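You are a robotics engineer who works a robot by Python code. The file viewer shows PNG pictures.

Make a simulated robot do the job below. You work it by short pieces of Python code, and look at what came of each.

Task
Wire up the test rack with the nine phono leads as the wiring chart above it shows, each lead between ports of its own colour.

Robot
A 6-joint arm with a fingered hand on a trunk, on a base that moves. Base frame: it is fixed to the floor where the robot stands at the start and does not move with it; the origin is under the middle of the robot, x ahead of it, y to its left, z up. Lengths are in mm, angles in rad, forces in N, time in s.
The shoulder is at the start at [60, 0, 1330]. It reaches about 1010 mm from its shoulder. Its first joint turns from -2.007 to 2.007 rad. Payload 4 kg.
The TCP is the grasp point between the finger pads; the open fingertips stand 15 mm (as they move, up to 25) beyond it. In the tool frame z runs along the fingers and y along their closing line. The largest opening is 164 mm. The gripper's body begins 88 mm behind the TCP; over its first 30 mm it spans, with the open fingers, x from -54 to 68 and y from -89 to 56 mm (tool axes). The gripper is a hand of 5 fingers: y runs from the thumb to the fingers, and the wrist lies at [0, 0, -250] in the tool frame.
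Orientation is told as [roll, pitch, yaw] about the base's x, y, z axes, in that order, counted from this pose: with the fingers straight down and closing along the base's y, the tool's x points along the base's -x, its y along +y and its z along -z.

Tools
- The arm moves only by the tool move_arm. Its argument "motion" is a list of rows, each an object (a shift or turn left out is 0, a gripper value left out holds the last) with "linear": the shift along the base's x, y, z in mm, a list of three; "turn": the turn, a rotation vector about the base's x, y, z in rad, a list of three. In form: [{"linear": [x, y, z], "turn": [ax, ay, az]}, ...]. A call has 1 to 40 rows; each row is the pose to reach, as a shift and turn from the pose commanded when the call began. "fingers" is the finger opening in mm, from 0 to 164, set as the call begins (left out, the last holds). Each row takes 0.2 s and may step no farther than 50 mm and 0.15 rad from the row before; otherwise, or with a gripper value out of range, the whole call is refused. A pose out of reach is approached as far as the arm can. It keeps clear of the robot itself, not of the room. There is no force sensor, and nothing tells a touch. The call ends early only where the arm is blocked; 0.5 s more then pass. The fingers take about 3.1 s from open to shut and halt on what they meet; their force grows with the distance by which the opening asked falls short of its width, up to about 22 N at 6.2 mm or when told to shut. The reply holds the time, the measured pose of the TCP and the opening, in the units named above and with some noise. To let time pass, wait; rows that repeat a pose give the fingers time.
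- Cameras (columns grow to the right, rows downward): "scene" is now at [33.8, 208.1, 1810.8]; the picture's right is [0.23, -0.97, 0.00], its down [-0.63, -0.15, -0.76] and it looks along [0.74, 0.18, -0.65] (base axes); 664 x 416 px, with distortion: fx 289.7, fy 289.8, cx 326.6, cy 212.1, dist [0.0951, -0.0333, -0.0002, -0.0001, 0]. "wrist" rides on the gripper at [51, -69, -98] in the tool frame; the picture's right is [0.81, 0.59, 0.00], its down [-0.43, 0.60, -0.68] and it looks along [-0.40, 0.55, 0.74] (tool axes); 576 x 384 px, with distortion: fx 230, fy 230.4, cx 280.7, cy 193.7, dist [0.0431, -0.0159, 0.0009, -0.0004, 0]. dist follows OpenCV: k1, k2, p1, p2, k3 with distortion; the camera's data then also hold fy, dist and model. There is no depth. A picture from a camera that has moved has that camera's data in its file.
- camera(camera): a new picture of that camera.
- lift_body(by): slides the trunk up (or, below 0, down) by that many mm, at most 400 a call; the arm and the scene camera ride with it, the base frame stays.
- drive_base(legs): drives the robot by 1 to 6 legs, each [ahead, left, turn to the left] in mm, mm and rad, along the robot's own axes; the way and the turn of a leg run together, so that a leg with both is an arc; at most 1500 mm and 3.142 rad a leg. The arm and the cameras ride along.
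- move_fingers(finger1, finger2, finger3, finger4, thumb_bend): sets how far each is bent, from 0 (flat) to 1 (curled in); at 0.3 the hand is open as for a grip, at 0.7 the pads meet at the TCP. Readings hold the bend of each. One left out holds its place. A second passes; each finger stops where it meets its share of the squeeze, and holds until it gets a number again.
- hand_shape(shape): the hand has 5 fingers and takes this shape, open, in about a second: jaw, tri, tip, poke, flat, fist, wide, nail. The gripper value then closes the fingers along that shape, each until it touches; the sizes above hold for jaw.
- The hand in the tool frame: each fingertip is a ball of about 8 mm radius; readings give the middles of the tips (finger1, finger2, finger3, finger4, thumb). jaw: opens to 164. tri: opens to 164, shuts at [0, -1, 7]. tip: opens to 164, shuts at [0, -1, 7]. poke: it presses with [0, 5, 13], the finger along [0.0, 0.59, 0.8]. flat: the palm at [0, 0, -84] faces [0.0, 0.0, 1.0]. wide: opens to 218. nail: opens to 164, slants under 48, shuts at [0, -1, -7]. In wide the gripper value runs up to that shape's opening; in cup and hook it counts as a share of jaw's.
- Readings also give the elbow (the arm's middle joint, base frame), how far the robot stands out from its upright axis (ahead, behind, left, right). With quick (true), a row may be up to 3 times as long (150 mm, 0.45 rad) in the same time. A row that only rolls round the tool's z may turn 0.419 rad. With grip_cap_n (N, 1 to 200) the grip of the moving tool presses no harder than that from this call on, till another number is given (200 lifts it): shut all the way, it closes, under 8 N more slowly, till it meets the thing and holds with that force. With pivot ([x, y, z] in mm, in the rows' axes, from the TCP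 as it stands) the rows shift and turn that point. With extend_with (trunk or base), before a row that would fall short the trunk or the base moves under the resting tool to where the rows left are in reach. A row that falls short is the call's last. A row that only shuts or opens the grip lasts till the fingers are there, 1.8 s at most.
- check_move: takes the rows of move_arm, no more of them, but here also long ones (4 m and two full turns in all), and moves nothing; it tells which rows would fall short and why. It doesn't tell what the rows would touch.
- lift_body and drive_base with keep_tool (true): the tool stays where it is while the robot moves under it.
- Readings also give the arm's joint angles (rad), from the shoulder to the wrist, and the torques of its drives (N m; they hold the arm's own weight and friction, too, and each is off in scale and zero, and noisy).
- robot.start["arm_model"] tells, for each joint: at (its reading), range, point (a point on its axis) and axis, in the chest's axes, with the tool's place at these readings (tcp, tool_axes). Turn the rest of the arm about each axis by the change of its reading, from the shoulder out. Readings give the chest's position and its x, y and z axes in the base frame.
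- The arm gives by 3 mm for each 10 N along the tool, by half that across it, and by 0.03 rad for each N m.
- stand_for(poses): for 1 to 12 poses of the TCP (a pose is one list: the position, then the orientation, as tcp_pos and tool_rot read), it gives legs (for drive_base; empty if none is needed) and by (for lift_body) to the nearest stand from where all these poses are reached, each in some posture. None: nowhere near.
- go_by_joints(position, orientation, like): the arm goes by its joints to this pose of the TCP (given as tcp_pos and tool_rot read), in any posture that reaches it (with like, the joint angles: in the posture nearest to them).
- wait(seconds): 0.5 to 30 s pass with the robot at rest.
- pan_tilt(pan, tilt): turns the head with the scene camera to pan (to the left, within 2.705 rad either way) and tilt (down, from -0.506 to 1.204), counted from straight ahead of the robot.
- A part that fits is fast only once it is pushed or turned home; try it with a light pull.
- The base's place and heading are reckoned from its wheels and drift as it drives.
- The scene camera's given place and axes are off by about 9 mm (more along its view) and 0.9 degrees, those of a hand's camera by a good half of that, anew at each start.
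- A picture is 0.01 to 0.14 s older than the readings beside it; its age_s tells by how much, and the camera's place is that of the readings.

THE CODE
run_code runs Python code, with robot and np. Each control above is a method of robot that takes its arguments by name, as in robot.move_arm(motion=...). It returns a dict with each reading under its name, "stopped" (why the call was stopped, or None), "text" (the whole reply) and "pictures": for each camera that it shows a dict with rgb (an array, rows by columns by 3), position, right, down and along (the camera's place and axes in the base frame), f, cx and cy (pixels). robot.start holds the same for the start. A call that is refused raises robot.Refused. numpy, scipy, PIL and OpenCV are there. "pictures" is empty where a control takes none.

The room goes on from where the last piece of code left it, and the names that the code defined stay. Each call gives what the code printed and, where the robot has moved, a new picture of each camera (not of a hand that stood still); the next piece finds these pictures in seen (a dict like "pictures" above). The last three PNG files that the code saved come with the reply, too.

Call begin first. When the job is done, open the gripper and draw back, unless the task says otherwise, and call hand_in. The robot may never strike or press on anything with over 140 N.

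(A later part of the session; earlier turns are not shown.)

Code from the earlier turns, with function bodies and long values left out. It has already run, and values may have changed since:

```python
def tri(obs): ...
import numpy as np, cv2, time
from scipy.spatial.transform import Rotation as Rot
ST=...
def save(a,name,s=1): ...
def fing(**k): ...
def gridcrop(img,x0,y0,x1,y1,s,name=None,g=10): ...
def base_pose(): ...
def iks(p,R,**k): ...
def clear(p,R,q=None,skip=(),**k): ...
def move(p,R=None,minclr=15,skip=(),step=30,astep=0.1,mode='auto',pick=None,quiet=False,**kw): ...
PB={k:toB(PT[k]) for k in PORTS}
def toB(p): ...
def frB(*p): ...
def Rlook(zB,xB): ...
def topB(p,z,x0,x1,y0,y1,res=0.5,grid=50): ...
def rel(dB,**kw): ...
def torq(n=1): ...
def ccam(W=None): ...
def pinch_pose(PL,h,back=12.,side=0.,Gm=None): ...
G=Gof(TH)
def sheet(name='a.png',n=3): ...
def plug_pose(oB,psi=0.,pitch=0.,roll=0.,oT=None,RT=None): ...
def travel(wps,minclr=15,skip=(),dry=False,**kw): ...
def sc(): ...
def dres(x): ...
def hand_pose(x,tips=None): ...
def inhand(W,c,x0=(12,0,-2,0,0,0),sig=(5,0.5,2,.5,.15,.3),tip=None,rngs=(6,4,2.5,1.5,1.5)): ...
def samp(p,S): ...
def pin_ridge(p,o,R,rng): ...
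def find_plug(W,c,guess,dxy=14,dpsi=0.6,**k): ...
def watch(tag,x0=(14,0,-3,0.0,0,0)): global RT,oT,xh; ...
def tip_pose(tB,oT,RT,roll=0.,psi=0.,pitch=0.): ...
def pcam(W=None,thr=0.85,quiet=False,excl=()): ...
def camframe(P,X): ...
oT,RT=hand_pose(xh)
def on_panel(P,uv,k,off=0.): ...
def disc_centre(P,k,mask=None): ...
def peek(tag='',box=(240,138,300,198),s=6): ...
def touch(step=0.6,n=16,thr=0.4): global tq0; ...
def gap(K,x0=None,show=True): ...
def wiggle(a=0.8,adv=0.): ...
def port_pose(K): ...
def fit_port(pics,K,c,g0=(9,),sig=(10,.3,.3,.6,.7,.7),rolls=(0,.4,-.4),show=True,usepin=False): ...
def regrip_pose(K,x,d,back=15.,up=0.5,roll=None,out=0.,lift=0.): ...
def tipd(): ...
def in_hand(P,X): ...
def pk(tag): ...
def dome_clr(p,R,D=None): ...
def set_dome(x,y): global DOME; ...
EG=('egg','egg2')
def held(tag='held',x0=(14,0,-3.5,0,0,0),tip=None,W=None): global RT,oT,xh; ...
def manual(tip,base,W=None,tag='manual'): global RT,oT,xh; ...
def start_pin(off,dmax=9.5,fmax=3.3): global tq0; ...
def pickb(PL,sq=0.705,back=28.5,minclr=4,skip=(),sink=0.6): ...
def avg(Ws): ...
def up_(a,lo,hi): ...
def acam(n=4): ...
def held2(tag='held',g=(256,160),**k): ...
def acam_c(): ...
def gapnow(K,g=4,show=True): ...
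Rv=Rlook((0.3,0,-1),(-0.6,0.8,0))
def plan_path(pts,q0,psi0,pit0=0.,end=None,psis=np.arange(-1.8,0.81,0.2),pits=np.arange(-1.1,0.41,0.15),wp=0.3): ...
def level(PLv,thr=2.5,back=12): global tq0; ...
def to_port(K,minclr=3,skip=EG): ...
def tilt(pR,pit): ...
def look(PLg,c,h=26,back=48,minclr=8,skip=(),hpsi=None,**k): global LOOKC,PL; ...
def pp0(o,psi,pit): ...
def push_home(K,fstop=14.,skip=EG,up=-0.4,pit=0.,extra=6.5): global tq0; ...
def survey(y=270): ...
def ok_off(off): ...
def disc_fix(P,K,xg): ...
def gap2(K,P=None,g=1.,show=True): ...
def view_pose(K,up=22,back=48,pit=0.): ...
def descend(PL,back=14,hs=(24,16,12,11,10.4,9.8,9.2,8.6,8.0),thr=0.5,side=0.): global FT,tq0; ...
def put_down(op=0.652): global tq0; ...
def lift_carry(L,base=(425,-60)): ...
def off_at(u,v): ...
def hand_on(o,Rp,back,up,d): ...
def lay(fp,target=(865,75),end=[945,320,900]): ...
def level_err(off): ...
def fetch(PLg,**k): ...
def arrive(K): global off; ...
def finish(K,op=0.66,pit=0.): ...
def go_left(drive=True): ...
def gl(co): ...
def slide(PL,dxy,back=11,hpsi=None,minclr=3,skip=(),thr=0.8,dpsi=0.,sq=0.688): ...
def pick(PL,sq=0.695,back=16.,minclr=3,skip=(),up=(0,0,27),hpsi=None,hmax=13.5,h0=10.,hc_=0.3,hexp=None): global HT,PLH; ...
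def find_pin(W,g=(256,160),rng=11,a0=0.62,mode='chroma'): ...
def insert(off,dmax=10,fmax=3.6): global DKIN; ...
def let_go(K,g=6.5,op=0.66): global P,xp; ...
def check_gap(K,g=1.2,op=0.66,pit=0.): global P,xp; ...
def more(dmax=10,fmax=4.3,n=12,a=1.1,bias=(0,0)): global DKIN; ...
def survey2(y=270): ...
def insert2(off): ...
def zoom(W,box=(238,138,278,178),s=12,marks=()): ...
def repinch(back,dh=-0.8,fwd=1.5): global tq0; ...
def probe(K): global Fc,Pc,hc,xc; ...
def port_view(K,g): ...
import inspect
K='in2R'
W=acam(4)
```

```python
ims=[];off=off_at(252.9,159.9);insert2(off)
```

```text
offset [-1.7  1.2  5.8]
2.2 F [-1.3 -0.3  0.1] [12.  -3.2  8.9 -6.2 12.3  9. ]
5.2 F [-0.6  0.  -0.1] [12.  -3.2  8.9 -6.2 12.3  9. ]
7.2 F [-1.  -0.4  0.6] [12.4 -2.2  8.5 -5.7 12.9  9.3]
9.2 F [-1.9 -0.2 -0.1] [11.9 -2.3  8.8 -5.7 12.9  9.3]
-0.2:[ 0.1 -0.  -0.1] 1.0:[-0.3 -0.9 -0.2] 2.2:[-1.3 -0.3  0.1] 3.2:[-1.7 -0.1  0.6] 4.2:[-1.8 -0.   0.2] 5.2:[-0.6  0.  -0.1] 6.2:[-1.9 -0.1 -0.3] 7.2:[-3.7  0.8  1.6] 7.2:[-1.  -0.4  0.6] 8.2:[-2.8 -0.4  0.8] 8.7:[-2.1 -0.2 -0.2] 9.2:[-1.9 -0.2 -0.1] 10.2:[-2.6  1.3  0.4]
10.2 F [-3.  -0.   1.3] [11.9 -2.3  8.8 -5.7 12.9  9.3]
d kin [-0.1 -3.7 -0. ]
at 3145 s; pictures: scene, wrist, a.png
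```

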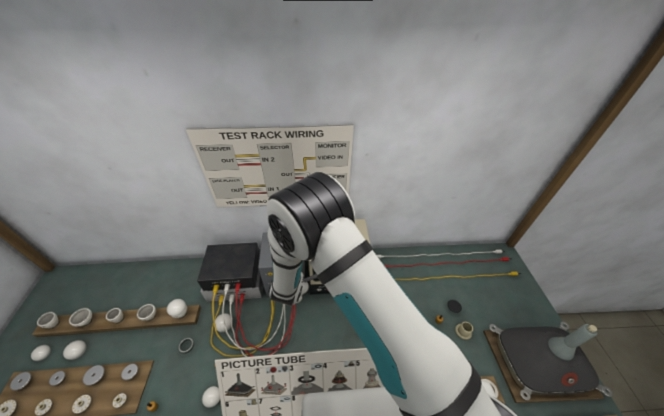

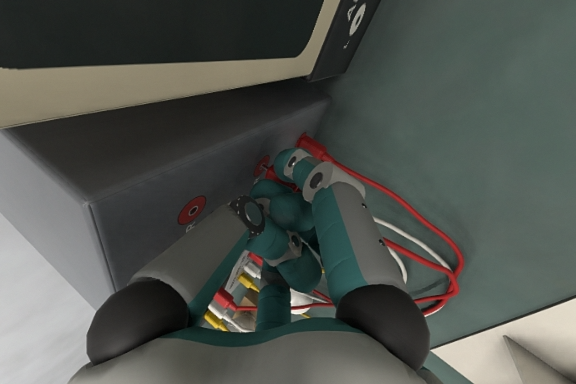

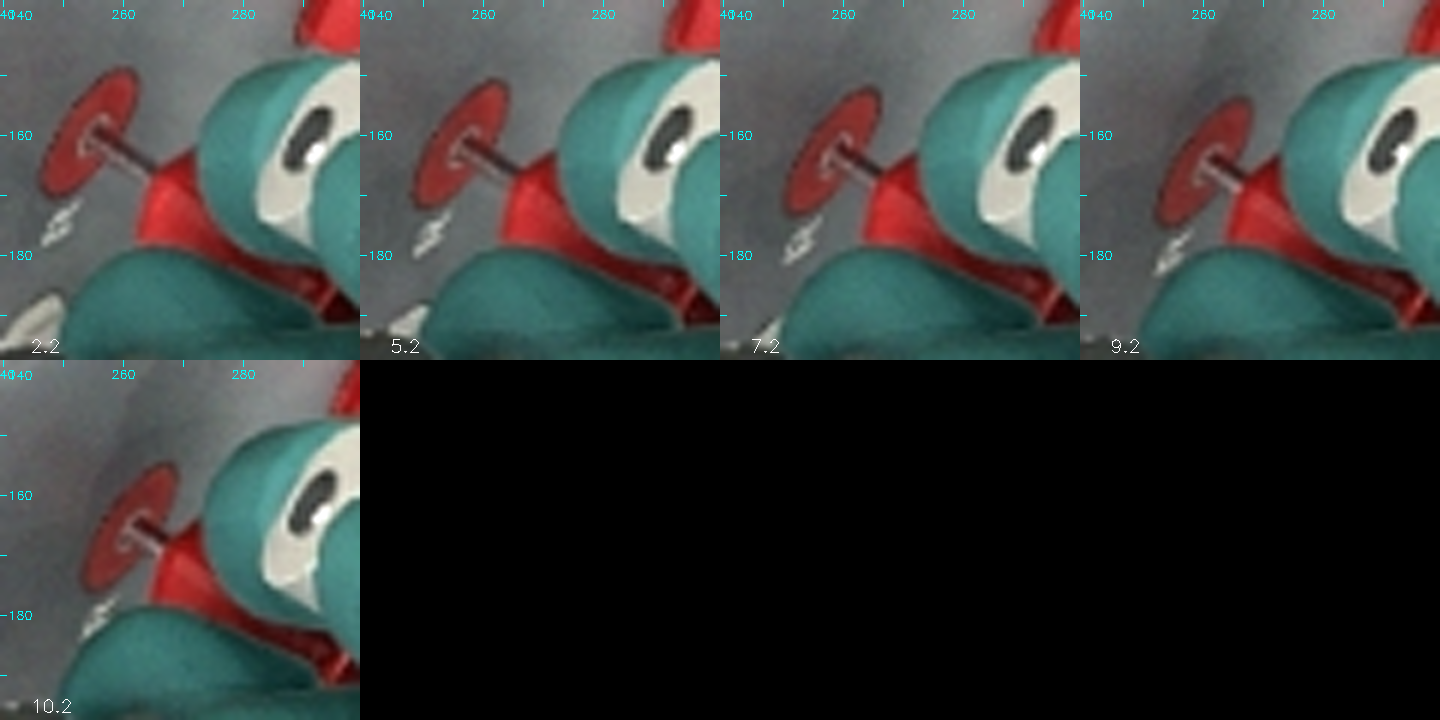

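```python
ims=[];finish(K)
```

```text
open F [-0.3 -0.3  0.4] [14.9 -5.7  7.  -9.7 12.8  5.4]
pnp ['outR', 'outW', 'outY'] [-2.1 -4.2 -0.4 -6.4 -0.2  5.4] res 0.36
no rim fit [-0.86  0.1   8.34] 54 0.23410869894510355
gap in2R [ 6.19  0.03  0.02 -0.1  -0.84 -0.67] inl 66 / 69 rim [-0.9  0.1  8.3] 54 ports 3 along ray 0.5 d [-1.8 -3.9 -0.7]
shut F [-3.6 -0.1  1. ] [ 8.9 -3.7  8.5 -5.6  8.4  9.1]
1.5:[-6.7  1.2  1.1] 3.0:[-5.4  0.5  0.5] 4.5:[-5.1 -0.3  0.7] 6.0:[-7.1 -0.7  1.2] 7.0:[-6.6 -0.9 -0.2] 8.5:[-8.5 -0.7  0.3] 9.5:[-10.4  -0.2   1.3] 10.5:[-10.8   2.1   1. ] 11.5:[-11.3   0.3   2. ] 12.5:[-14.    1.2   2.4] 12.9:[-12.    0.9   0.9] tipd 20.6 lat [ 0.7 -1.2]
end F [-12.    0.9   0.9] [10.3 -2.2  7.2 -6.6  9.5  6.1]
pnp ['outR', 'outW', 'outY'] [-1.8 -5.9  1.3 -5.9 -0.4  7.6] res 0.38
gap in2R [ 0.13 -0.   -0.   -0.05  0.06  0.02] inl 52 / 53 rim [-0.6 -0.5  8.4] 43 ports 3 along ray 1.5 d [-1.1 -4.5  0.8]
['disR', 'disW', 'disY', 'in1R', 'in1W', 'in1Y', 'in2R', 'in2W', 'in2Y', 'recR', 'recW', 'recY']
at 3189 s; pictures: scene, wrist, a.png
```

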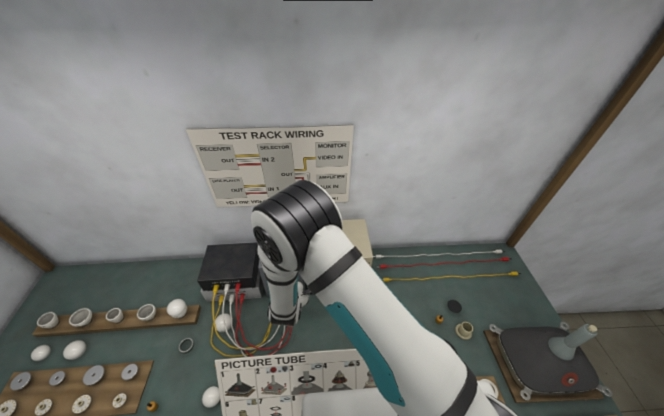

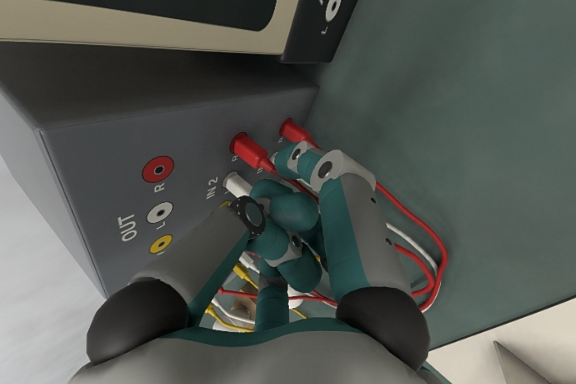

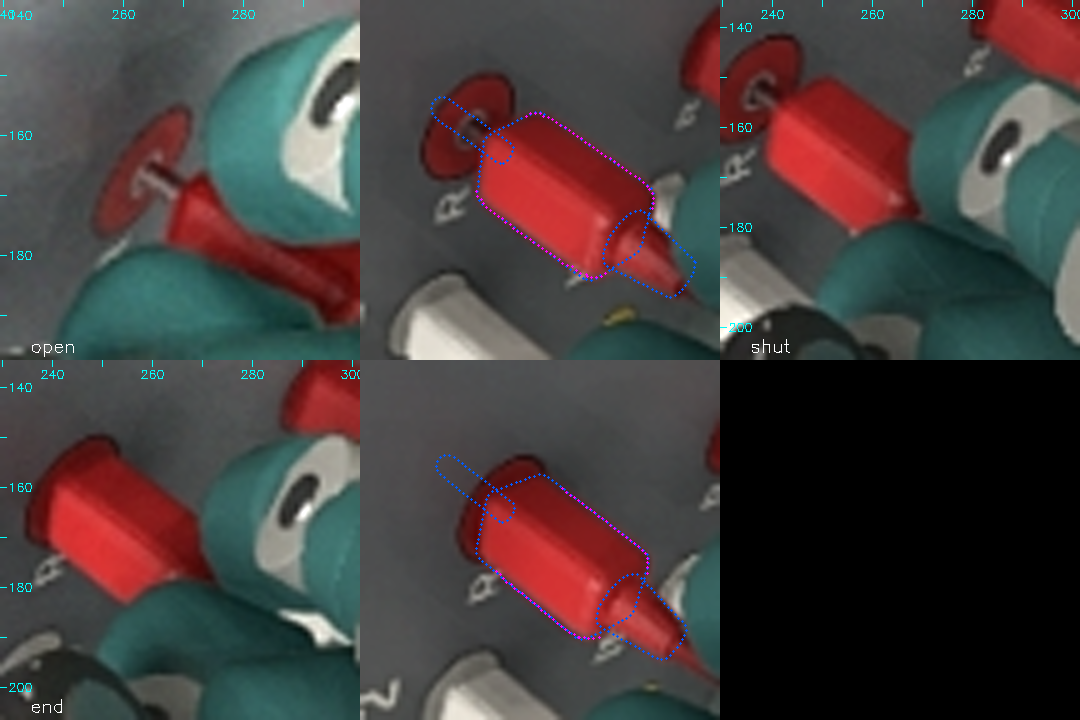

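```python
ims=[];rel([0,0,45]);rel([-25,0,80])
move(frB(900,100,1100),Rv,minclr=10,quiet=True)
W0=ccam(acam(2));save(topB(W0,764,720,1000,-100,420,0.5,50),'b.png')
move(frB(1020,-200,1090),Rlook((0.0,0,-1),(-0.6,0.8,0)),minclr=10,quiet=True)
W1=ccam(acam(3));save(topB(W1,764,900,1200,-700,-60,0.5,50),'c.png');print(toB(W1['position']))
```

```text
[ 923.911 -198.029 1194.763]
at 3198 s; pictures: scene, wrist, b.png, c.png
```

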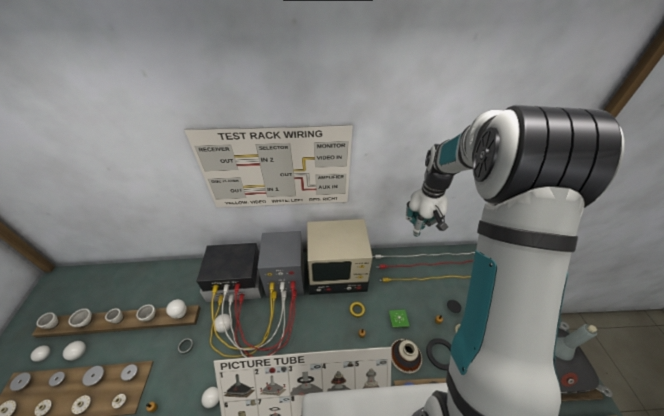

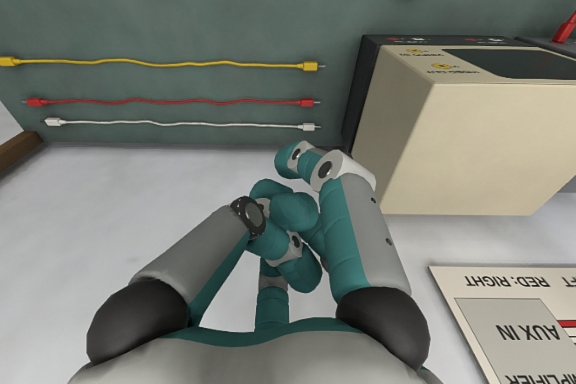

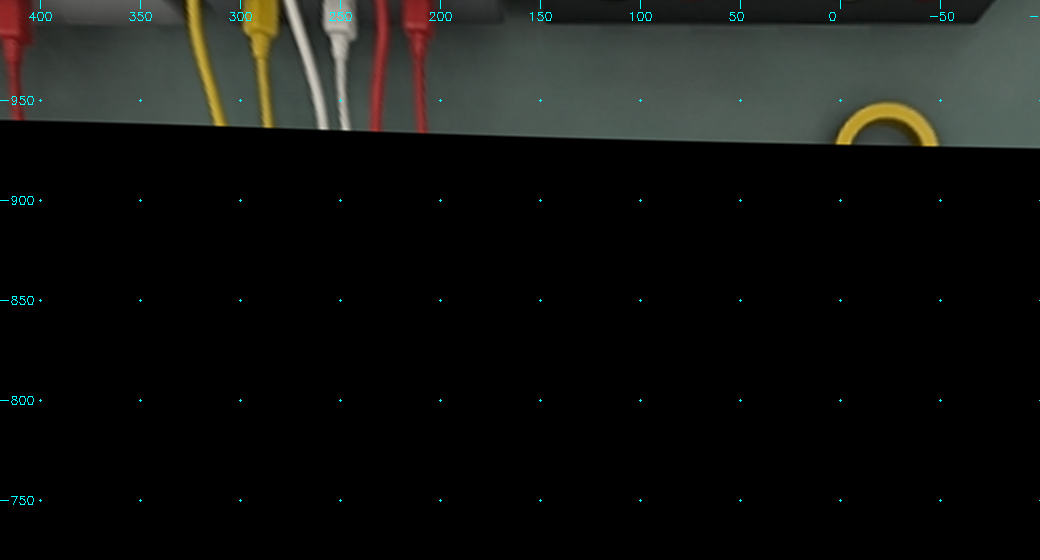

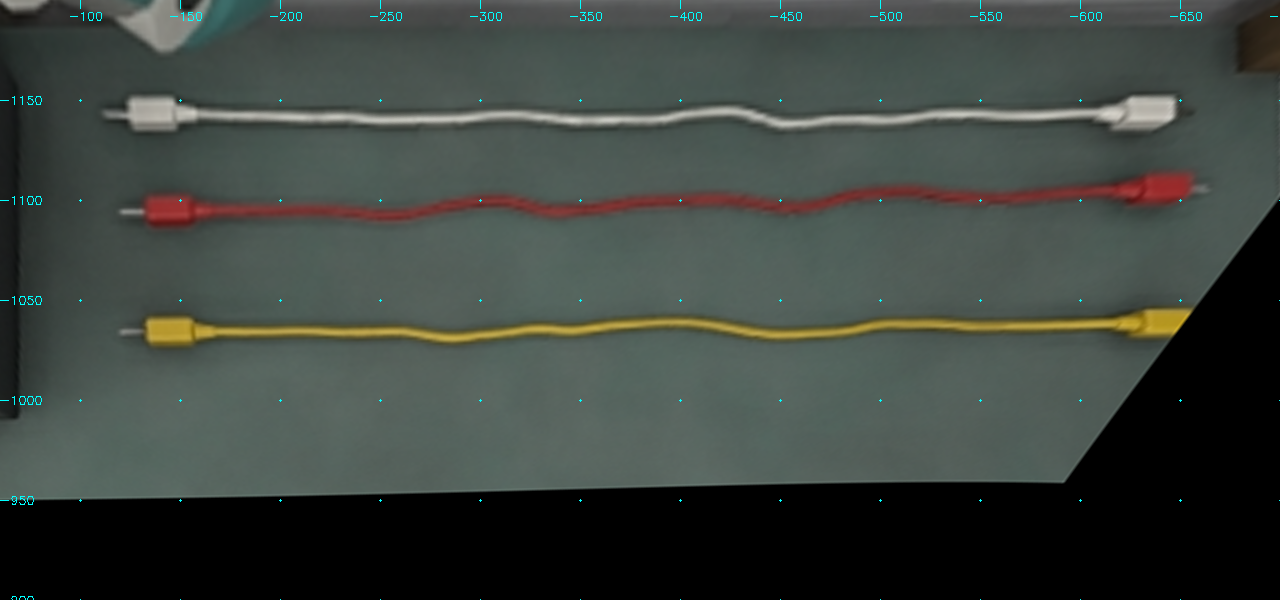

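```python
import dis
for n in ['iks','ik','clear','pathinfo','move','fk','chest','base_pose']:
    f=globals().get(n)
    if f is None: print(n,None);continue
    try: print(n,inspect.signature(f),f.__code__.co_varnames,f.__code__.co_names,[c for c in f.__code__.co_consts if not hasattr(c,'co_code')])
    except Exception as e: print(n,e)
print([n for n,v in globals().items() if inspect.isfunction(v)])
print(vars(ST).keys() if hasattr(ST,'__dict__') else dir(ST))
```

```text
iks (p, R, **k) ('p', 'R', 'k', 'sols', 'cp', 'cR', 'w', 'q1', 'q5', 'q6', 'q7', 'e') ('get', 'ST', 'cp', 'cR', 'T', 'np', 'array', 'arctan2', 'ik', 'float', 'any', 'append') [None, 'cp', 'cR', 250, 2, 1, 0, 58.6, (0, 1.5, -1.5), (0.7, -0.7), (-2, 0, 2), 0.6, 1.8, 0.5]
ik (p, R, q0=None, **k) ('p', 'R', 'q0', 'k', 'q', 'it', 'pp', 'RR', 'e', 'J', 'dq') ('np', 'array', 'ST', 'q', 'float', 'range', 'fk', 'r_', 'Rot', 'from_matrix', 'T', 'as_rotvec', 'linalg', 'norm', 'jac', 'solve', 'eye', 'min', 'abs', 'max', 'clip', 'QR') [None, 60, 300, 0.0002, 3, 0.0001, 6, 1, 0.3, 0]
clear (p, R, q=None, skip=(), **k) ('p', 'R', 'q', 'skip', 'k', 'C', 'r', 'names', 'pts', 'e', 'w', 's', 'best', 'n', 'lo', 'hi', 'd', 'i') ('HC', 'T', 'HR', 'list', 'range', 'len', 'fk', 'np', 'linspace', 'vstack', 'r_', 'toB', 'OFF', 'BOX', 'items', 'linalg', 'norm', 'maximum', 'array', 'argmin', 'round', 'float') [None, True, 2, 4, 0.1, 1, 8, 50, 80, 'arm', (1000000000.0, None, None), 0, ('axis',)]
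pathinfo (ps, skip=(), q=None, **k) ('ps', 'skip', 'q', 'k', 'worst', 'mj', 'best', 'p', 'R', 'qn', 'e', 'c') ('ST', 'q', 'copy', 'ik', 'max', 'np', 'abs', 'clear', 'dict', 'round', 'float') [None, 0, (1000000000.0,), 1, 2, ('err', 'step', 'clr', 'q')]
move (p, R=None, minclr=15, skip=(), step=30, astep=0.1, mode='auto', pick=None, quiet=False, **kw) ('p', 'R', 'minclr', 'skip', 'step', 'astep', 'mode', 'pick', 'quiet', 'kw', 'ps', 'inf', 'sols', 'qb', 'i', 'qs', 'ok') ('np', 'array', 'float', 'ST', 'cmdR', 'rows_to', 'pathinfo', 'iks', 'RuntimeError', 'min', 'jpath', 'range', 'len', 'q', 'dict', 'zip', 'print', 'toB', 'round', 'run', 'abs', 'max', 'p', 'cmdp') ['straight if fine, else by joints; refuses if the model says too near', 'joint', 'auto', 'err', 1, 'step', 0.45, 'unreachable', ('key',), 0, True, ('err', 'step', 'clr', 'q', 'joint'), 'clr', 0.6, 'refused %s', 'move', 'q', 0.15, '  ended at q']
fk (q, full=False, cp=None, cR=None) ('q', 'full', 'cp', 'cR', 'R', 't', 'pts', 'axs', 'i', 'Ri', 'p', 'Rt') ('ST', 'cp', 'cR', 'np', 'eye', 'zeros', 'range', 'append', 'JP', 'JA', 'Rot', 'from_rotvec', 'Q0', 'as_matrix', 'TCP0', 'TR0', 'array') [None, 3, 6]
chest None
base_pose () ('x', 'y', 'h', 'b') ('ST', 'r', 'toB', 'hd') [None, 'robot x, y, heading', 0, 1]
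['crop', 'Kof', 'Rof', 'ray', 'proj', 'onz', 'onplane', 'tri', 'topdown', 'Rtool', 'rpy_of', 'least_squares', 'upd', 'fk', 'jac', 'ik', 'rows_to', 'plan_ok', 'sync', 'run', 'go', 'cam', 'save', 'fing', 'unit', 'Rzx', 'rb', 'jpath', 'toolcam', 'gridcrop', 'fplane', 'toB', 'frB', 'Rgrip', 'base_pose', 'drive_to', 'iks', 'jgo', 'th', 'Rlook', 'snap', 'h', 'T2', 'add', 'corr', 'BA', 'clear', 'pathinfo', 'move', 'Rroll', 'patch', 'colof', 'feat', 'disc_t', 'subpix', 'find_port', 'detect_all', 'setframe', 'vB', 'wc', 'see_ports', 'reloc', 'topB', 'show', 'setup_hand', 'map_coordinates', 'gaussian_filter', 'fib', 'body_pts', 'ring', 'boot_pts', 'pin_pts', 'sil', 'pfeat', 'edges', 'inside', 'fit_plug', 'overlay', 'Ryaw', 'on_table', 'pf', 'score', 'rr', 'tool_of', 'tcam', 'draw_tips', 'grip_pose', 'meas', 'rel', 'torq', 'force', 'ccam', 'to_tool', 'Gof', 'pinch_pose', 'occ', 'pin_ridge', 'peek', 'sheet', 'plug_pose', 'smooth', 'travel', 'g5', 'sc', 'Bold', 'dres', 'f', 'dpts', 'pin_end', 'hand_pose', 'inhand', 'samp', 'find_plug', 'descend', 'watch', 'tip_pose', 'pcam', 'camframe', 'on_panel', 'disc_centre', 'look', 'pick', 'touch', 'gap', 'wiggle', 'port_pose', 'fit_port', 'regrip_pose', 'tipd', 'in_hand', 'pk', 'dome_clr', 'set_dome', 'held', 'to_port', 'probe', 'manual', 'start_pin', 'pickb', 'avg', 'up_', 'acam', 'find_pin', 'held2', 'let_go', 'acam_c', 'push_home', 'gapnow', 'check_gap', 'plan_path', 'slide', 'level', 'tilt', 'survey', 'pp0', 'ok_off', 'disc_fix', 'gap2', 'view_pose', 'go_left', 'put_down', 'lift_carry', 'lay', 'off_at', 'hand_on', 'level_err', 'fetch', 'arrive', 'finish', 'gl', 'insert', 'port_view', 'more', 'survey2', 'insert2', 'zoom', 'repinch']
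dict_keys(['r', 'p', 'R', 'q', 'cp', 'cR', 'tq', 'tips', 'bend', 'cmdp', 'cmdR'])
at 3198 s; pictures: none, as the robot has not moved
```

```python
def stand(bx,by,bh=0.,dz=0):
    x,y,h_=base_pose();Rz=Rot.from_euler('z',bh-h_).as_matrix()
    c=toB(ST.cp);c=np.array([bx,by,0])+Rz@(c-[x,y,0])+[0,0,dz]
    return dict(cp=frB(c),cR=Rz@ST.cR)
print(base_pose(),toB(ST.cp))
for b in [(425,-73,0),(425,-150,0),(425,-250,0),(425,-330,0)]:
    k=stand(*b);print(b)
    for Kk in ['outY','outW','outR','auxW','auxR','vidY']:
        p,R=tip_pose(PB[Kk]+[8,0,0],oT,RT);s=iks(p,R,**k)
        print('  ',Kk,[(q.round(2),clear(p,R,q,skip=('left','sel','mon','table'),**k)) for q in s])
    for nm,PLx in [('Y2',[1034,-133,1.57]),('R1',[1094,-133,1.57]),('W1',[1143,-124,1.57]),('strip',[870,60,-1.2])]:
        p,R=pinch_pose(PLx,10,16);s=iks(p,R,**k)
        print('  ',nm,[(q.round(2),clear(p,R,q,skip=('table',),**k)) for q in s])
```

```text
(np.float64(424.84450740176516), np.float64(-72.98005157998769), np.float64(0.015137119647251396)) [ 426.303  -72.439 1300.16 ]
(425, -73, 0)
   outY [(array([-0.77,  0.86,  1.87, -1.64,  0.38, -0.2 ]), (116.6, 'sign', 3)), (array([-0.77,  0.86,  1.87,  1.5 , -0.38,  2.95]), (116.6, 'sign', 3))]
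   outW [(array([-0.71,  0.83,  1.96, -1.82,  0.36, -0.05]), (117.1, 'sign', 3))]
   outR [(array([-0.65,  0.8 ,  2.03, -2.01,  0.36,  0.09]), (117.4, 'sign', 3))]
   auxW [(array([-0.47,  1.11,  1.98, -2.64,  0.52,  0.58]), (70.8, 'sign', 3)), (array([-0.47,  1.11,  1.98,  0.5 , -0.52, -2.56]), (70.8, 'sign', 3))]
   auxR [(array([-0.39,  1.11,  2.02, -2.76,  0.55,  0.62]), (71.1, 'sign', 3)), (array([-0.39,  1.11,  2.02,  0.38, -0.55, -2.53]), (71.1, 'sign', 3))]
   vidY [(array([-0.09,  0.88,  2.22,  0.08, -0.52, -2.52]), (87.6, 'sign', 3))]
   Y2 [(array([0.4 , 1.45, 1.15, 0.75, 0.98, 1.23]), (55.9, 'wall', 4)), (array([ 0.4 ,  1.45,  1.15, -2.39, -0.98, -1.91]), (55.9, 'wall', 4))]
   R1 [(array([0.37, 1.61, 0.8 , 0.7 , 1.12, 1.4 ]), (-4.1, 'wall', 4)), (array([ 0.37,  1.61,  0.8 , -2.45, -1.12, -1.74]), (-4.1, 'wall', 4))]
   W1 []
   strip [(array([-0.73,  1.26,  1.76, -1.08,  0.71,  0.46]), (42.3, 'sign', 'arm')), (array([-0.73,  1.26,  1.76,  2.07, -0.71, -2.69]), (42.2, 'sign', 'arm'))]
(425, -150, 0)
   outY [(array([-0.87,  0.95,  1.67, -1.28,  0.44, -0.48]), (116.6, 'sign', 3)), (array([-0.87,  0.95,  1.67,  1.86, -0.44,  2.66]), (116.6, 'sign', 3))]
   outW [(array([-0.83,  0.9 ,  1.77, -1.44,  0.4 , -0.36]), (117.1, 'sign', 3)), (array([-0.83,  0.9 ,  1.77,  1.7 , -0.4 ,  2.79]), (117.1, 'sign', 3))]
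   outR [(array([-0.78,  0.87,  1.86, -1.61,  0.38, -0.22]), (117.4, 'sign', 3)), (array([-0.78,  0.87,  1.86,  1.53, -0.38,  2.93]), (117.4, 'sign', 3))]
   auxW [(array([-0.63,  1.14,  1.86, -2.35,  0.45,  0.43]), (70.8, 'sign', 3)), (array([-0.63,  1.14,  1.86,  0.79, -0.45, -2.71]), (70.8, 'sign', 3))]
   auxR [(array([-0.56,  1.12,  1.92, -2.5 ,  0.48,  0.52]), (71.1, 'sign', 3)), (array([-0.56,  1.12,  1.92,  0.65, -0.48, -2.63]), (71.1, 'sign', 3))]
   vidY [(array([-0.3 ,  0.89,  2.18, -2.82,  0.49,  0.58]), (87.6, 'sign', 3)), (array([-0.3 ,  0.89,  2.18,  0.33, -0.49, -2.56]), (87.6, 'sign', 3))]
   Y2 [(array([0.28, 1.41, 1.27, 0.87, 0.89, 1.22]), (55.9, 'wall', 4)), (array([ 0.28,  1.41,  1.27, -2.27, -0.89, -1.93]), (55.9, 'wall', 4))]
   R1 [(array([0.25, 1.53, 0.97, 0.79, 1.  , 1.39]), (-4.1, 'wall', 4)), (array([ 0.25,  1.53,  0.96, -2.35, -1.  , -1.75]), (-4.1, 'wall', 4))]
   W1 [(array([0.22, 1.71, 0.58, 0.72, 1.14, 1.57]), (-22.0, 'wall', 4)), (array([ 0.22,  1.71,  0.58, -2.42, -1.14, -1.57]), (-22.0, 'wall', 4))]
   strip [(array([-0.85,  1.3 ,  1.58, -0.86,  0.81,  0.31]), (35.2, 'sign', 'arm')), (array([-0.85,  1.3 ,  1.58,  2.28, -0.81, -2.83]), (35.1, 'sign', 'arm'))]
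(425, -250, 0)
   outY [(array([-0.97,  1.1 ,  1.33, -0.94,  0.57, -0.77]), (116.6, 'sign', 3)), (array([-0.97,  1.1 ,  1.33,  2.2 , -0.57,  2.37]), (116.6, 'sign', 3))]
   outW [(array([-0.94,  1.04,  1.47, -1.05,  0.52, -0.68]), (117.1, 'sign', 3)), (array([-0.94,  1.04,  1.47,  2.09, -0.52,  2.46]), (117.1, 'sign', 3))]
   outR [(array([-0.9 ,  0.98,  1.59, -1.18,  0.47, -0.57]), (117.4, 'sign', 3)), (array([-0.9 ,  0.98,  1.59,  1.97, -0.47,  2.57]), (117.4, 'sign', 3))]
   auxW [(array([-0.79,  1.19,  1.65, -1.86,  0.4 ,  0.07]), (70.8, 'sign', 3))]
   auxR [(array([-0.74,  1.17,  1.73, -2.05,  0.41,  0.22]), (71.1, 'sign', 3)), (array([-0.74,  1.17,  1.73,  1.09, -0.41, -2.92]), (71.1, 'sign', 3))]
   vidY [(array([-0.53,  0.91,  2.06, -2.44,  0.43,  0.43]), (87.6, 'sign', 3)), (array([-0.53,  0.91,  2.06,  0.7 , -0.43, -2.71]), (87.6, 'sign', 3))]
   Y2 [(array([0.1 , 1.38, 1.35, 1.03, 0.8 , 1.22]), (48.2, 'tube', 'arm')), (array([ 0.1 ,  1.38,  1.35, -2.11, -0.8 , -1.92]), (48.1, 'tube', 'arm'))]
   R1 [(array([0.09, 1.49, 1.06, 0.91, 0.89, 1.41]), (-4.1, 'wall', 4)), (array([ 0.09,  1.49,  1.06, -2.24, -0.89, -1.73]), (-4.1, 'wall', 4))]
   W1 [(array([0.07, 1.64, 0.73, 0.81, 1.01, 1.6 ]), (-22.0, 'wall', 4)), (array([ 0.07,  1.64,  0.73, -2.33, -1.01, -1.54]), (-22.0, 'wall', 4))]
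   strip [(array([-0.96,  1.41,  1.27, -0.66,  0.99,  0.17]), (25.6, 'sign', 'arm')), (array([-0.96,  1.41,  1.27,  2.48, -0.99, -2.97]), (25.6, 'sign', 'arm'))]
(425, -330, 0)
   outY [(array([-1.04,  1.29,  0.94, -0.74,  0.74, -0.97]), (116.6, 'sign', 3)), (array([-1.04,  1.29,  0.94,  2.4 , -0.74,  2.18]), (116.6, 'sign', 3))]
   outW [(array([-1.01,  1.19,  1.14, -0.83,  0.66, -0.88]), (117.1, 'sign', 3)), (array([-1.01,  1.19,  1.14,  2.31, -0.66,  2.26]), (117.1, 'sign', 3))]
   outR [(array([-0.98,  1.11,  1.3 , -0.92,  0.59, -0.79]), (117.4, 'sign', 3)), (array([-0.98,  1.11,  1.3 ,  2.22, -0.59,  2.35]), (117.4, 'sign', 3))]
   auxW [(array([-0.89,  1.27,  1.42, -1.42,  0.43, -0.31]), (69.1, 'sign', 'arm')), (array([-0.89,  1.27,  1.42,  1.72, -0.43,  2.84]), (69.1, 'sign', 'arm'))]
   auxR [(array([-0.85,  1.23,  1.53, -1.62,  0.41, -0.14]), (70.8, 'sign', 'arm')), (array([-0.85,  1.23,  1.53,  1.52, -0.41,  3.  ]), (70.8, 'sign', 'arm'))]
   vidY [(array([-0.69,  0.95,  1.92, -2.07,  0.39,  0.18]), (87.6, 'sign', 3)), (array([-0.69,  0.95,  1.92,  1.08, -0.39, -2.96]), (87.6, 'sign', 3))]
   Y2 [(array([-0.04,  1.37,  1.36,  1.14,  0.74,  1.25]), (38.4, 'tube', 'arm')), (array([-0.04,  1.37,  1.36, -2.  , -0.74, -1.89]), (38.4, 'tube', 'arm'))]
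   R1 [(array([-0.04,  1.49,  1.07,  0.98,  0.83,  1.46]), (-4.1, 'wall', 4)), (array([-0.04,  1.49,  1.07, -2.16, -0.83, -1.68]), (-4.1, 'wall', 4))]
   W1 [(array([-0.05,  1.64,  0.74,  0.86,  0.94,  1.66]), (-22.0, 'wall', 4)), (array([-0.05,  1.64,  0.74, -2.28, -0.94, -1.48]), (-22.0, 'wall', 4))]
   strip [(array([-1.03,  1.56,  0.91, -0.55,  1.18,  0.07]), (15.7, 'sign', 'arm'))]
at 3198 s; pictures: none, as the robot has not moved
```

```python
ims=[];COL='Y';K='outY';GM=None
fing(finger1=0.648,finger3=0.648)
print(ST.q)
move(*pinch_pose([1034,-150,1.57],200,48),minclr=15)
print(ST.q)
```

```text
[ 0.264  0.564  1.726  0.002  0.848 -0.888]
move [1034.  -198.4  967.9] {'err': 0.0, 'step': 0.1, 'clr': (36.4, 'wall', 3), 'q': array([0.491, 1.037, 1.394, 0.647, 1.143, 1.32 ])}
[0.496 1.042 1.381 0.644 1.148 1.318]
at 3206 s; pictures: scene, wrist
```

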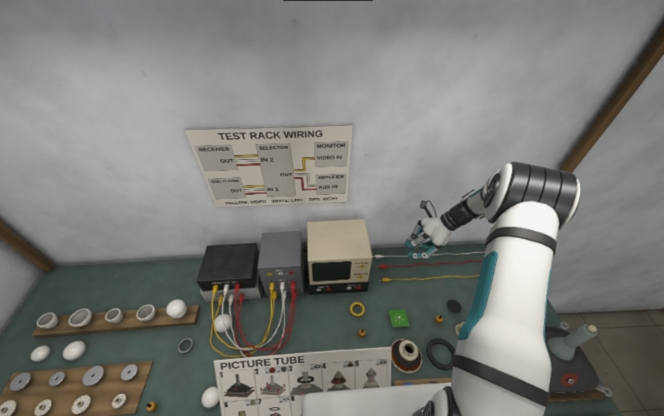

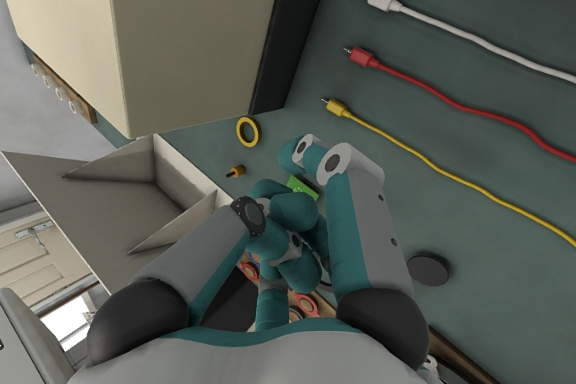

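```python
ims=[]
W=ccam(acam(2));x,inf,data=find_plug(W,'Y',[1034,-133,1.57],usepin=False);print(x,inf)
ok=fetch(x);print(ok);sheet()
```

```text
[1029.671 -132.555    1.572] {'n': 43, 'inl': 39, 'med': 0.29, 'pin': 0, 'po': np.float64(0.0), 's': 0.76}
plug [1033.01 -133.7     1.59] {'n': 76, 'inl': 56, 'med': 0.36, 'pin': 0, 'po': np.float64(0.0), 's': 0.53}
touch at 9.8 [ 0.4 -0.7  2.5]
down F [ 0.6 -0.8  2.7] [ 17.8  -6.1   7.1 -13.   17.2   7.2]
before shut [0.1 0.1 0.2]
shut F [-0.4 -0.7  1.9] [11.4 -4.3  7.8 -7.5  9.9  9. ]
up F [-0.  -0.2 -0.1] [13.5 -4.3  7.7 -5.7 10.8  8.4]
tipd 24.4
pin [254.6 156. ] {'s': 0.114, 'amp': 0.121, 'rms': 1.32, 'ang': 0.64}
held [14.27 -0.1  -4.06  0.01 -0.   -0.11] [14.48 -0.04 -3.79 -0.    0.02 -0.25] {'n': 14, 'inl': 13, 'med': 0.19, 'pin': 0, 'po': np.float64(0.0)} tip px [255.9 157. ]
pitch/yaw [ 1.    0.02 -0.01]
True
at 3230 s; pictures: scene, wrist, a.png
```

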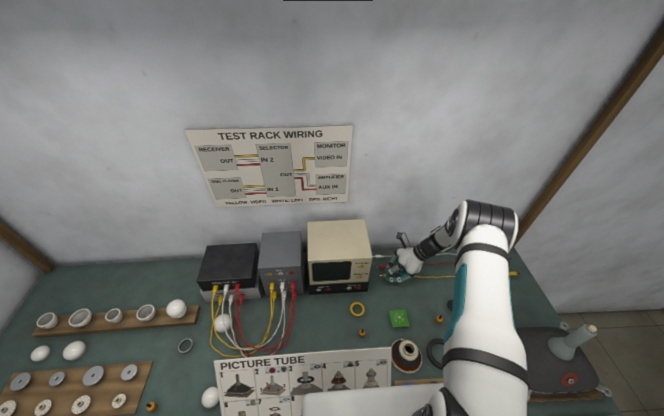

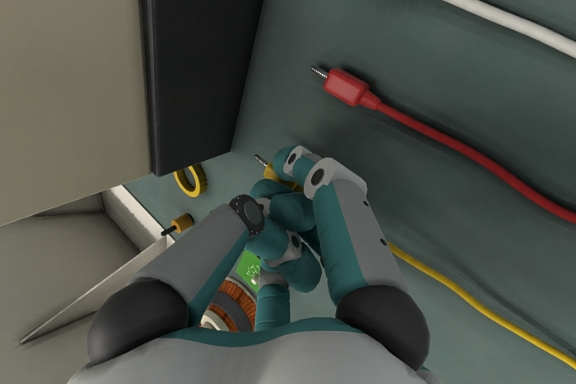

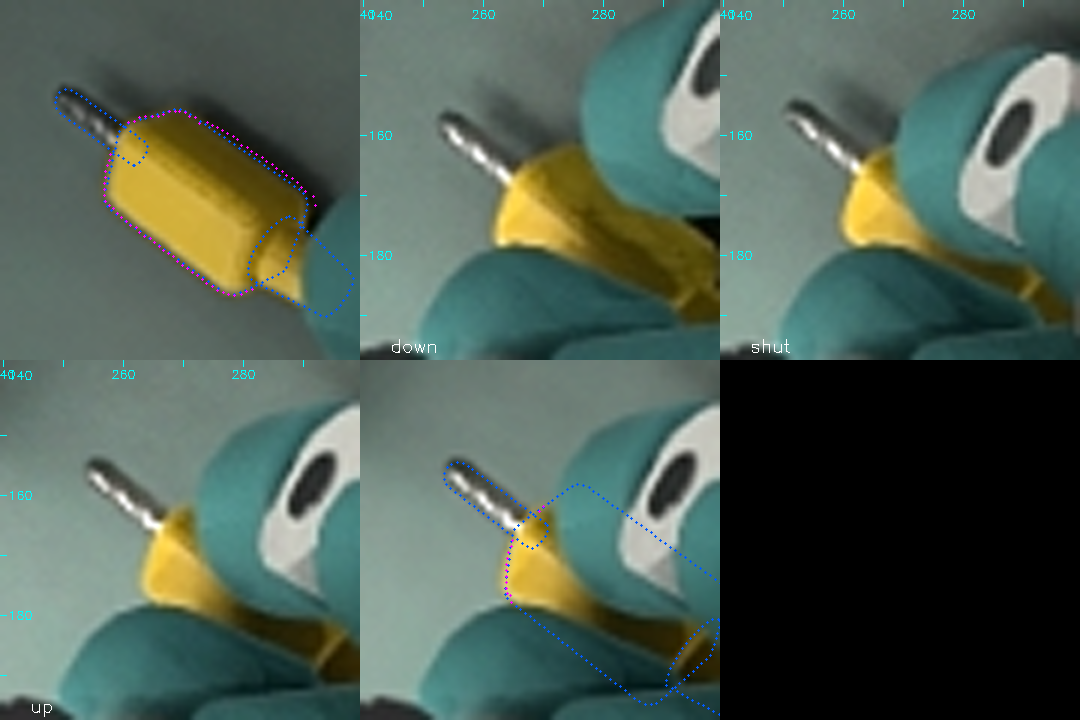

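```python
L=[plug_pose([1025,-190,900],1.7,-0.2),plug_pose([1000,-290,1120],2.2,-0.6),plug_pose([985,-330,1390],3.14,-0.95),plug_pose([900,-220,1380],-1.4,-0.55),plug_pose([885,-20,1350],-1.0,-0.25)]
for i in (2,3,4,5): travel(L[:i],skip=('table',),dry=True)
```

```text
22 rows {'err': 0.1, 'step': 0.05, 'clr': (55.6, 'wall', 4), 'q': array([0.435, 0.553, 1.61 , 0.037, 1.032, 1.134])}
36 rows {'err': 0.1, 'step': 0.08, 'clr': (55.6, 'wall', 4), 'q': array([0.559, 0.152, 1.505, 0.154, 1.239, 0.056])}
62 rows {'err': 0.1, 'step': 0.08, 'clr': (55.6, 'wall', 4), 'q': array([ 0.291, -0.058,  1.749, -0.104,  1.402, -1.371])}
71 rows {'err': 0.1, 'step': 0.08, 'clr': (55.6, 'wall', 4), 'q': array([-0.386, -0.199,  2.015, -0.427,  1.279, -0.994])}
at 3230 s; pictures: none, as the robot has not moved
```

```python
ims=[]
travel(L[:2],skip=('table',),vmax=18);peek('1120');print(tipd());assert tipd()>22
travel(L[2:3],vmax=18);peek('1390');print(tipd());sheet()
```

```text
25 rows {'err': 0.0, 'step': 0.05, 'clr': (55.6, 'wall', 4), 'q': array([0.435, 0.553, 1.61 , 0.037, 1.032, 1.133])}
1120 F [-1.1  2.2  1.6] [13.5 -4.3  7.7 -6.  10.3  8. ]
24.361855430159668
21 rows {'err': 0.0, 'step': 0.07, 'clr': (88.6, 'lamp', 'arm'), 'q': array([0.561, 0.155, 1.504, 0.155, 1.238, 0.054])}
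1390 F [-3.6  2.5  3. ] [13.5 -4.3  7.7 -5.  10.3  8. ]
23.569047498785352
at 3240 s; pictures: scene, wrist, a.png
```

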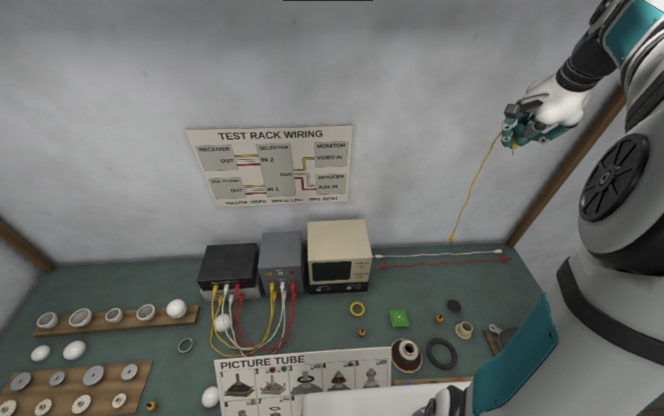

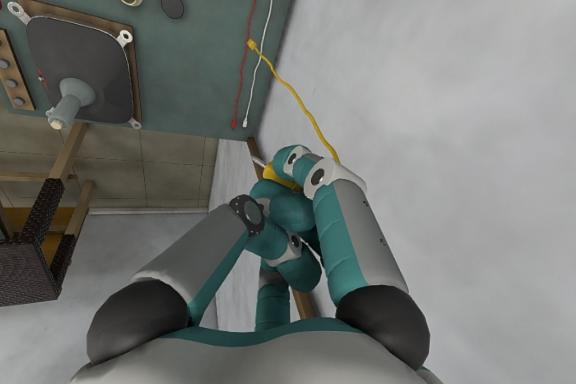

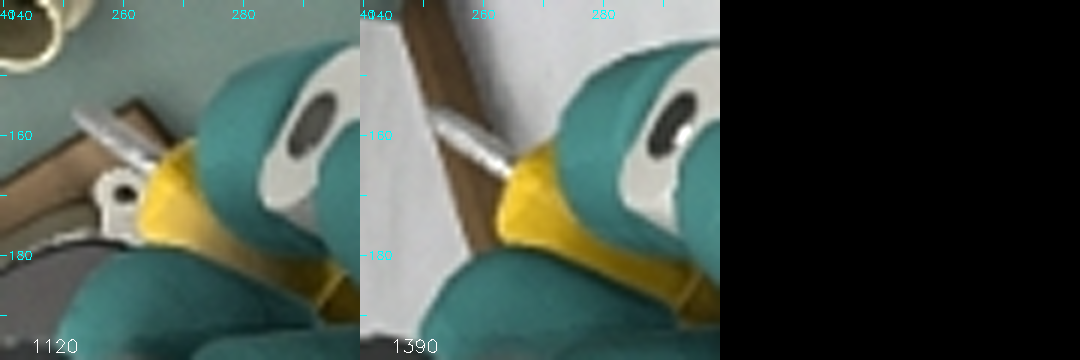

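```python
ims=[]
fp,e=tri([(ccam(),251,44),(sc(),452,240)]);print(fp,toB(fp) if fp[0]<0 else '',e)
travel(L[3:4],vmax=18);torq(2);peek('turned');print(tipd());sheet()
```

```text
[1115.909  122.524  964.423]  [2.7, 2.7]
31 rows {'err': 0.0, 'step': 0.06, 'clr': (83.3, 'lamp', 'arm'), 'q': array([ 0.294, -0.054,  1.746, -0.104,  1.402, -1.374])}
turned F [-2.4  3.7  4.7] [13.5 -4.3  7.7 -5.  10.3  8. ]
23.569047498785352
at 3251 s; pictures: scene, wrist, a.png
```

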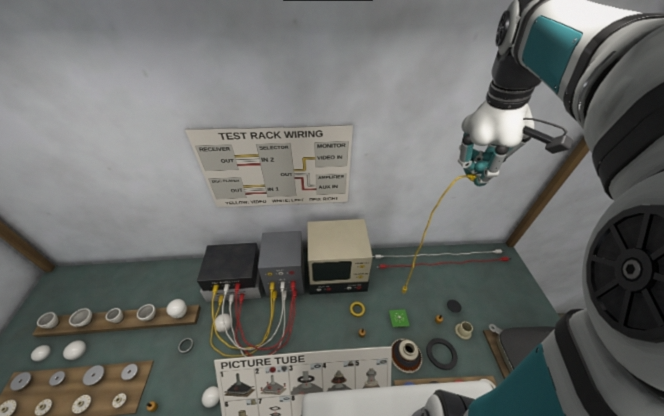

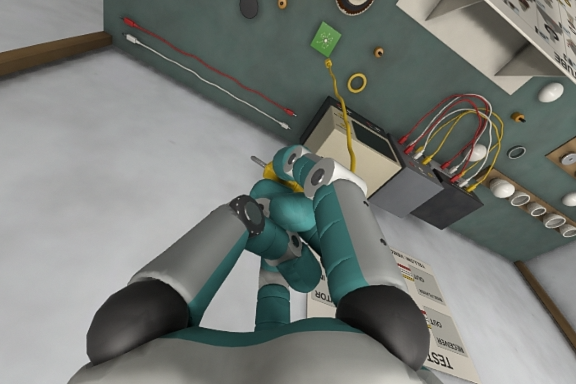

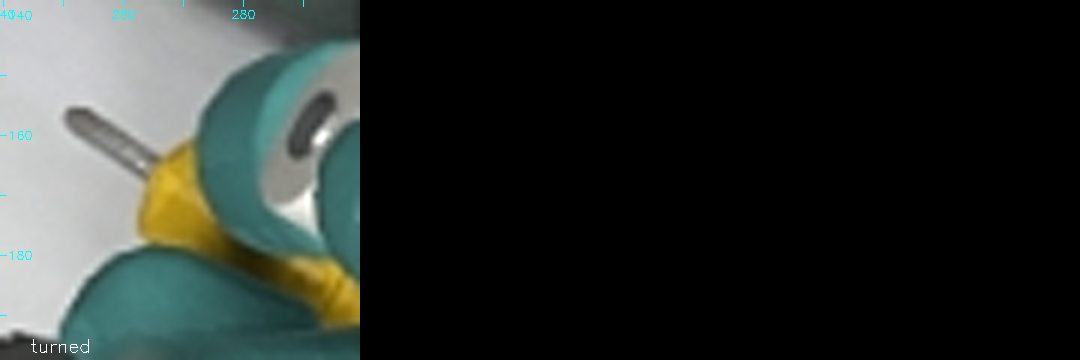

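```python
ims=[]
fp,e=tri([(ccam(),328,63),(sc(),405,289)]);print(toB(fp),e)
assert toB(fp)[0]<950
travel(L[4:5],vmax=14);torq(3);peek('over');print(tipd());sheet()
```

```text
[ 890.479 -155.069  954.559] [2.1, 2.1]
20 rows {'err': 0.0, 'step': 0.05, 'clr': (87.0, 'lamp', 'arm'), 'q': array([-0.379, -0.198,  2.016, -0.426,  1.276, -1.001])}
over F [-6.5  4.7  5.8] [13.5 -4.3  7.7 -5.  10.3  8. ]
23.569047498785352
at 3259 s; pictures: scene, wrist, a.png
```

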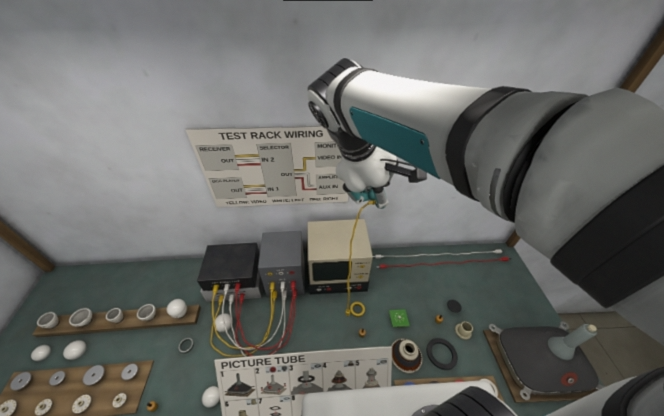

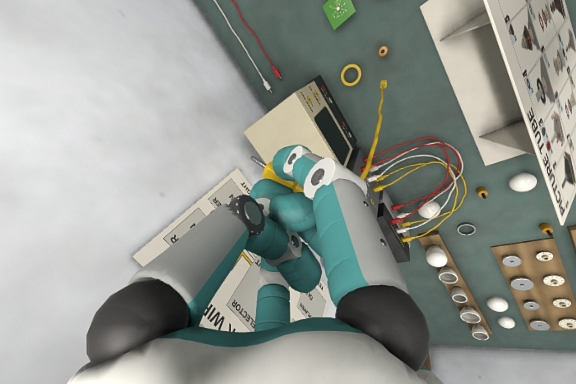

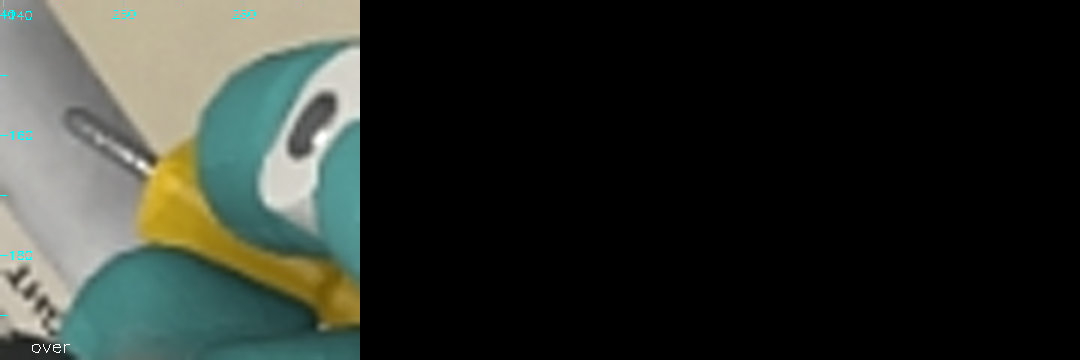

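```python
Wc=ccam(acam(2));S=sc();fp,e=tri([(Wc,384,85),(S,348,311)]);fp=toB(fp);print(fp,e)
save(np.hstack([gridcrop(Wc['rgb'],360,60,410,110,10),gridcrop(S['rgb'],325,280,375,330,10)]),'z.png')
```

```text
[847.744  25.506 917.045] [4.2, 4.2]
at 3260 s; pictures: z.png
```

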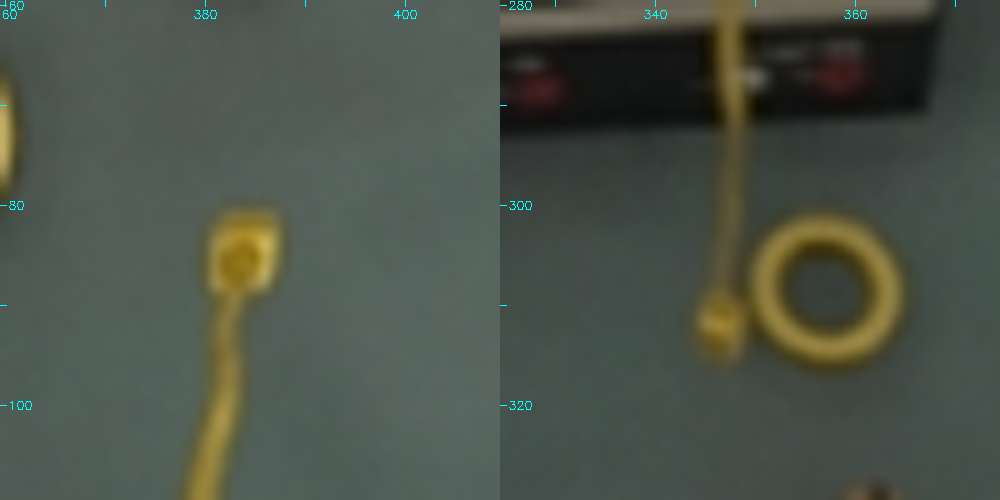

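```python
ims=[];fp[2]=905
lay(fp,target=(865,60),end=[945,295,945]);held2(g=(252,157));sheet()
```

```text
offset [ -37.   46. -445.]
41 rows {'err': 0.0, 'step': 0.04, 'clr': (44.5, 'sel', 14), 'q': array([-0.922,  0.874,  1.798, -1.273,  0.654, -0.151])}
laid F [-7.8 -0.7  6.1] [13.5 -4.3  7.7 -5.  10.3  8. ]
23.569047498785352
pin [242.9 164.6] {'s': 0.038, 'amp': 0.038, 'rms': 2.72, 'ang': 1.5}
held [42.05  0.67  4.56 -0.54  0.38  0.24] [14.35  0.17 -2.95  0.41  0.07  0.08] {'n': 16, 'inl': 10, 'med': 0.49, 'pin': 0, 'po': np.float64(0.0)} tip px [241.8 165. ]
at 3269 s; pictures: scene, wrist, a.png
```

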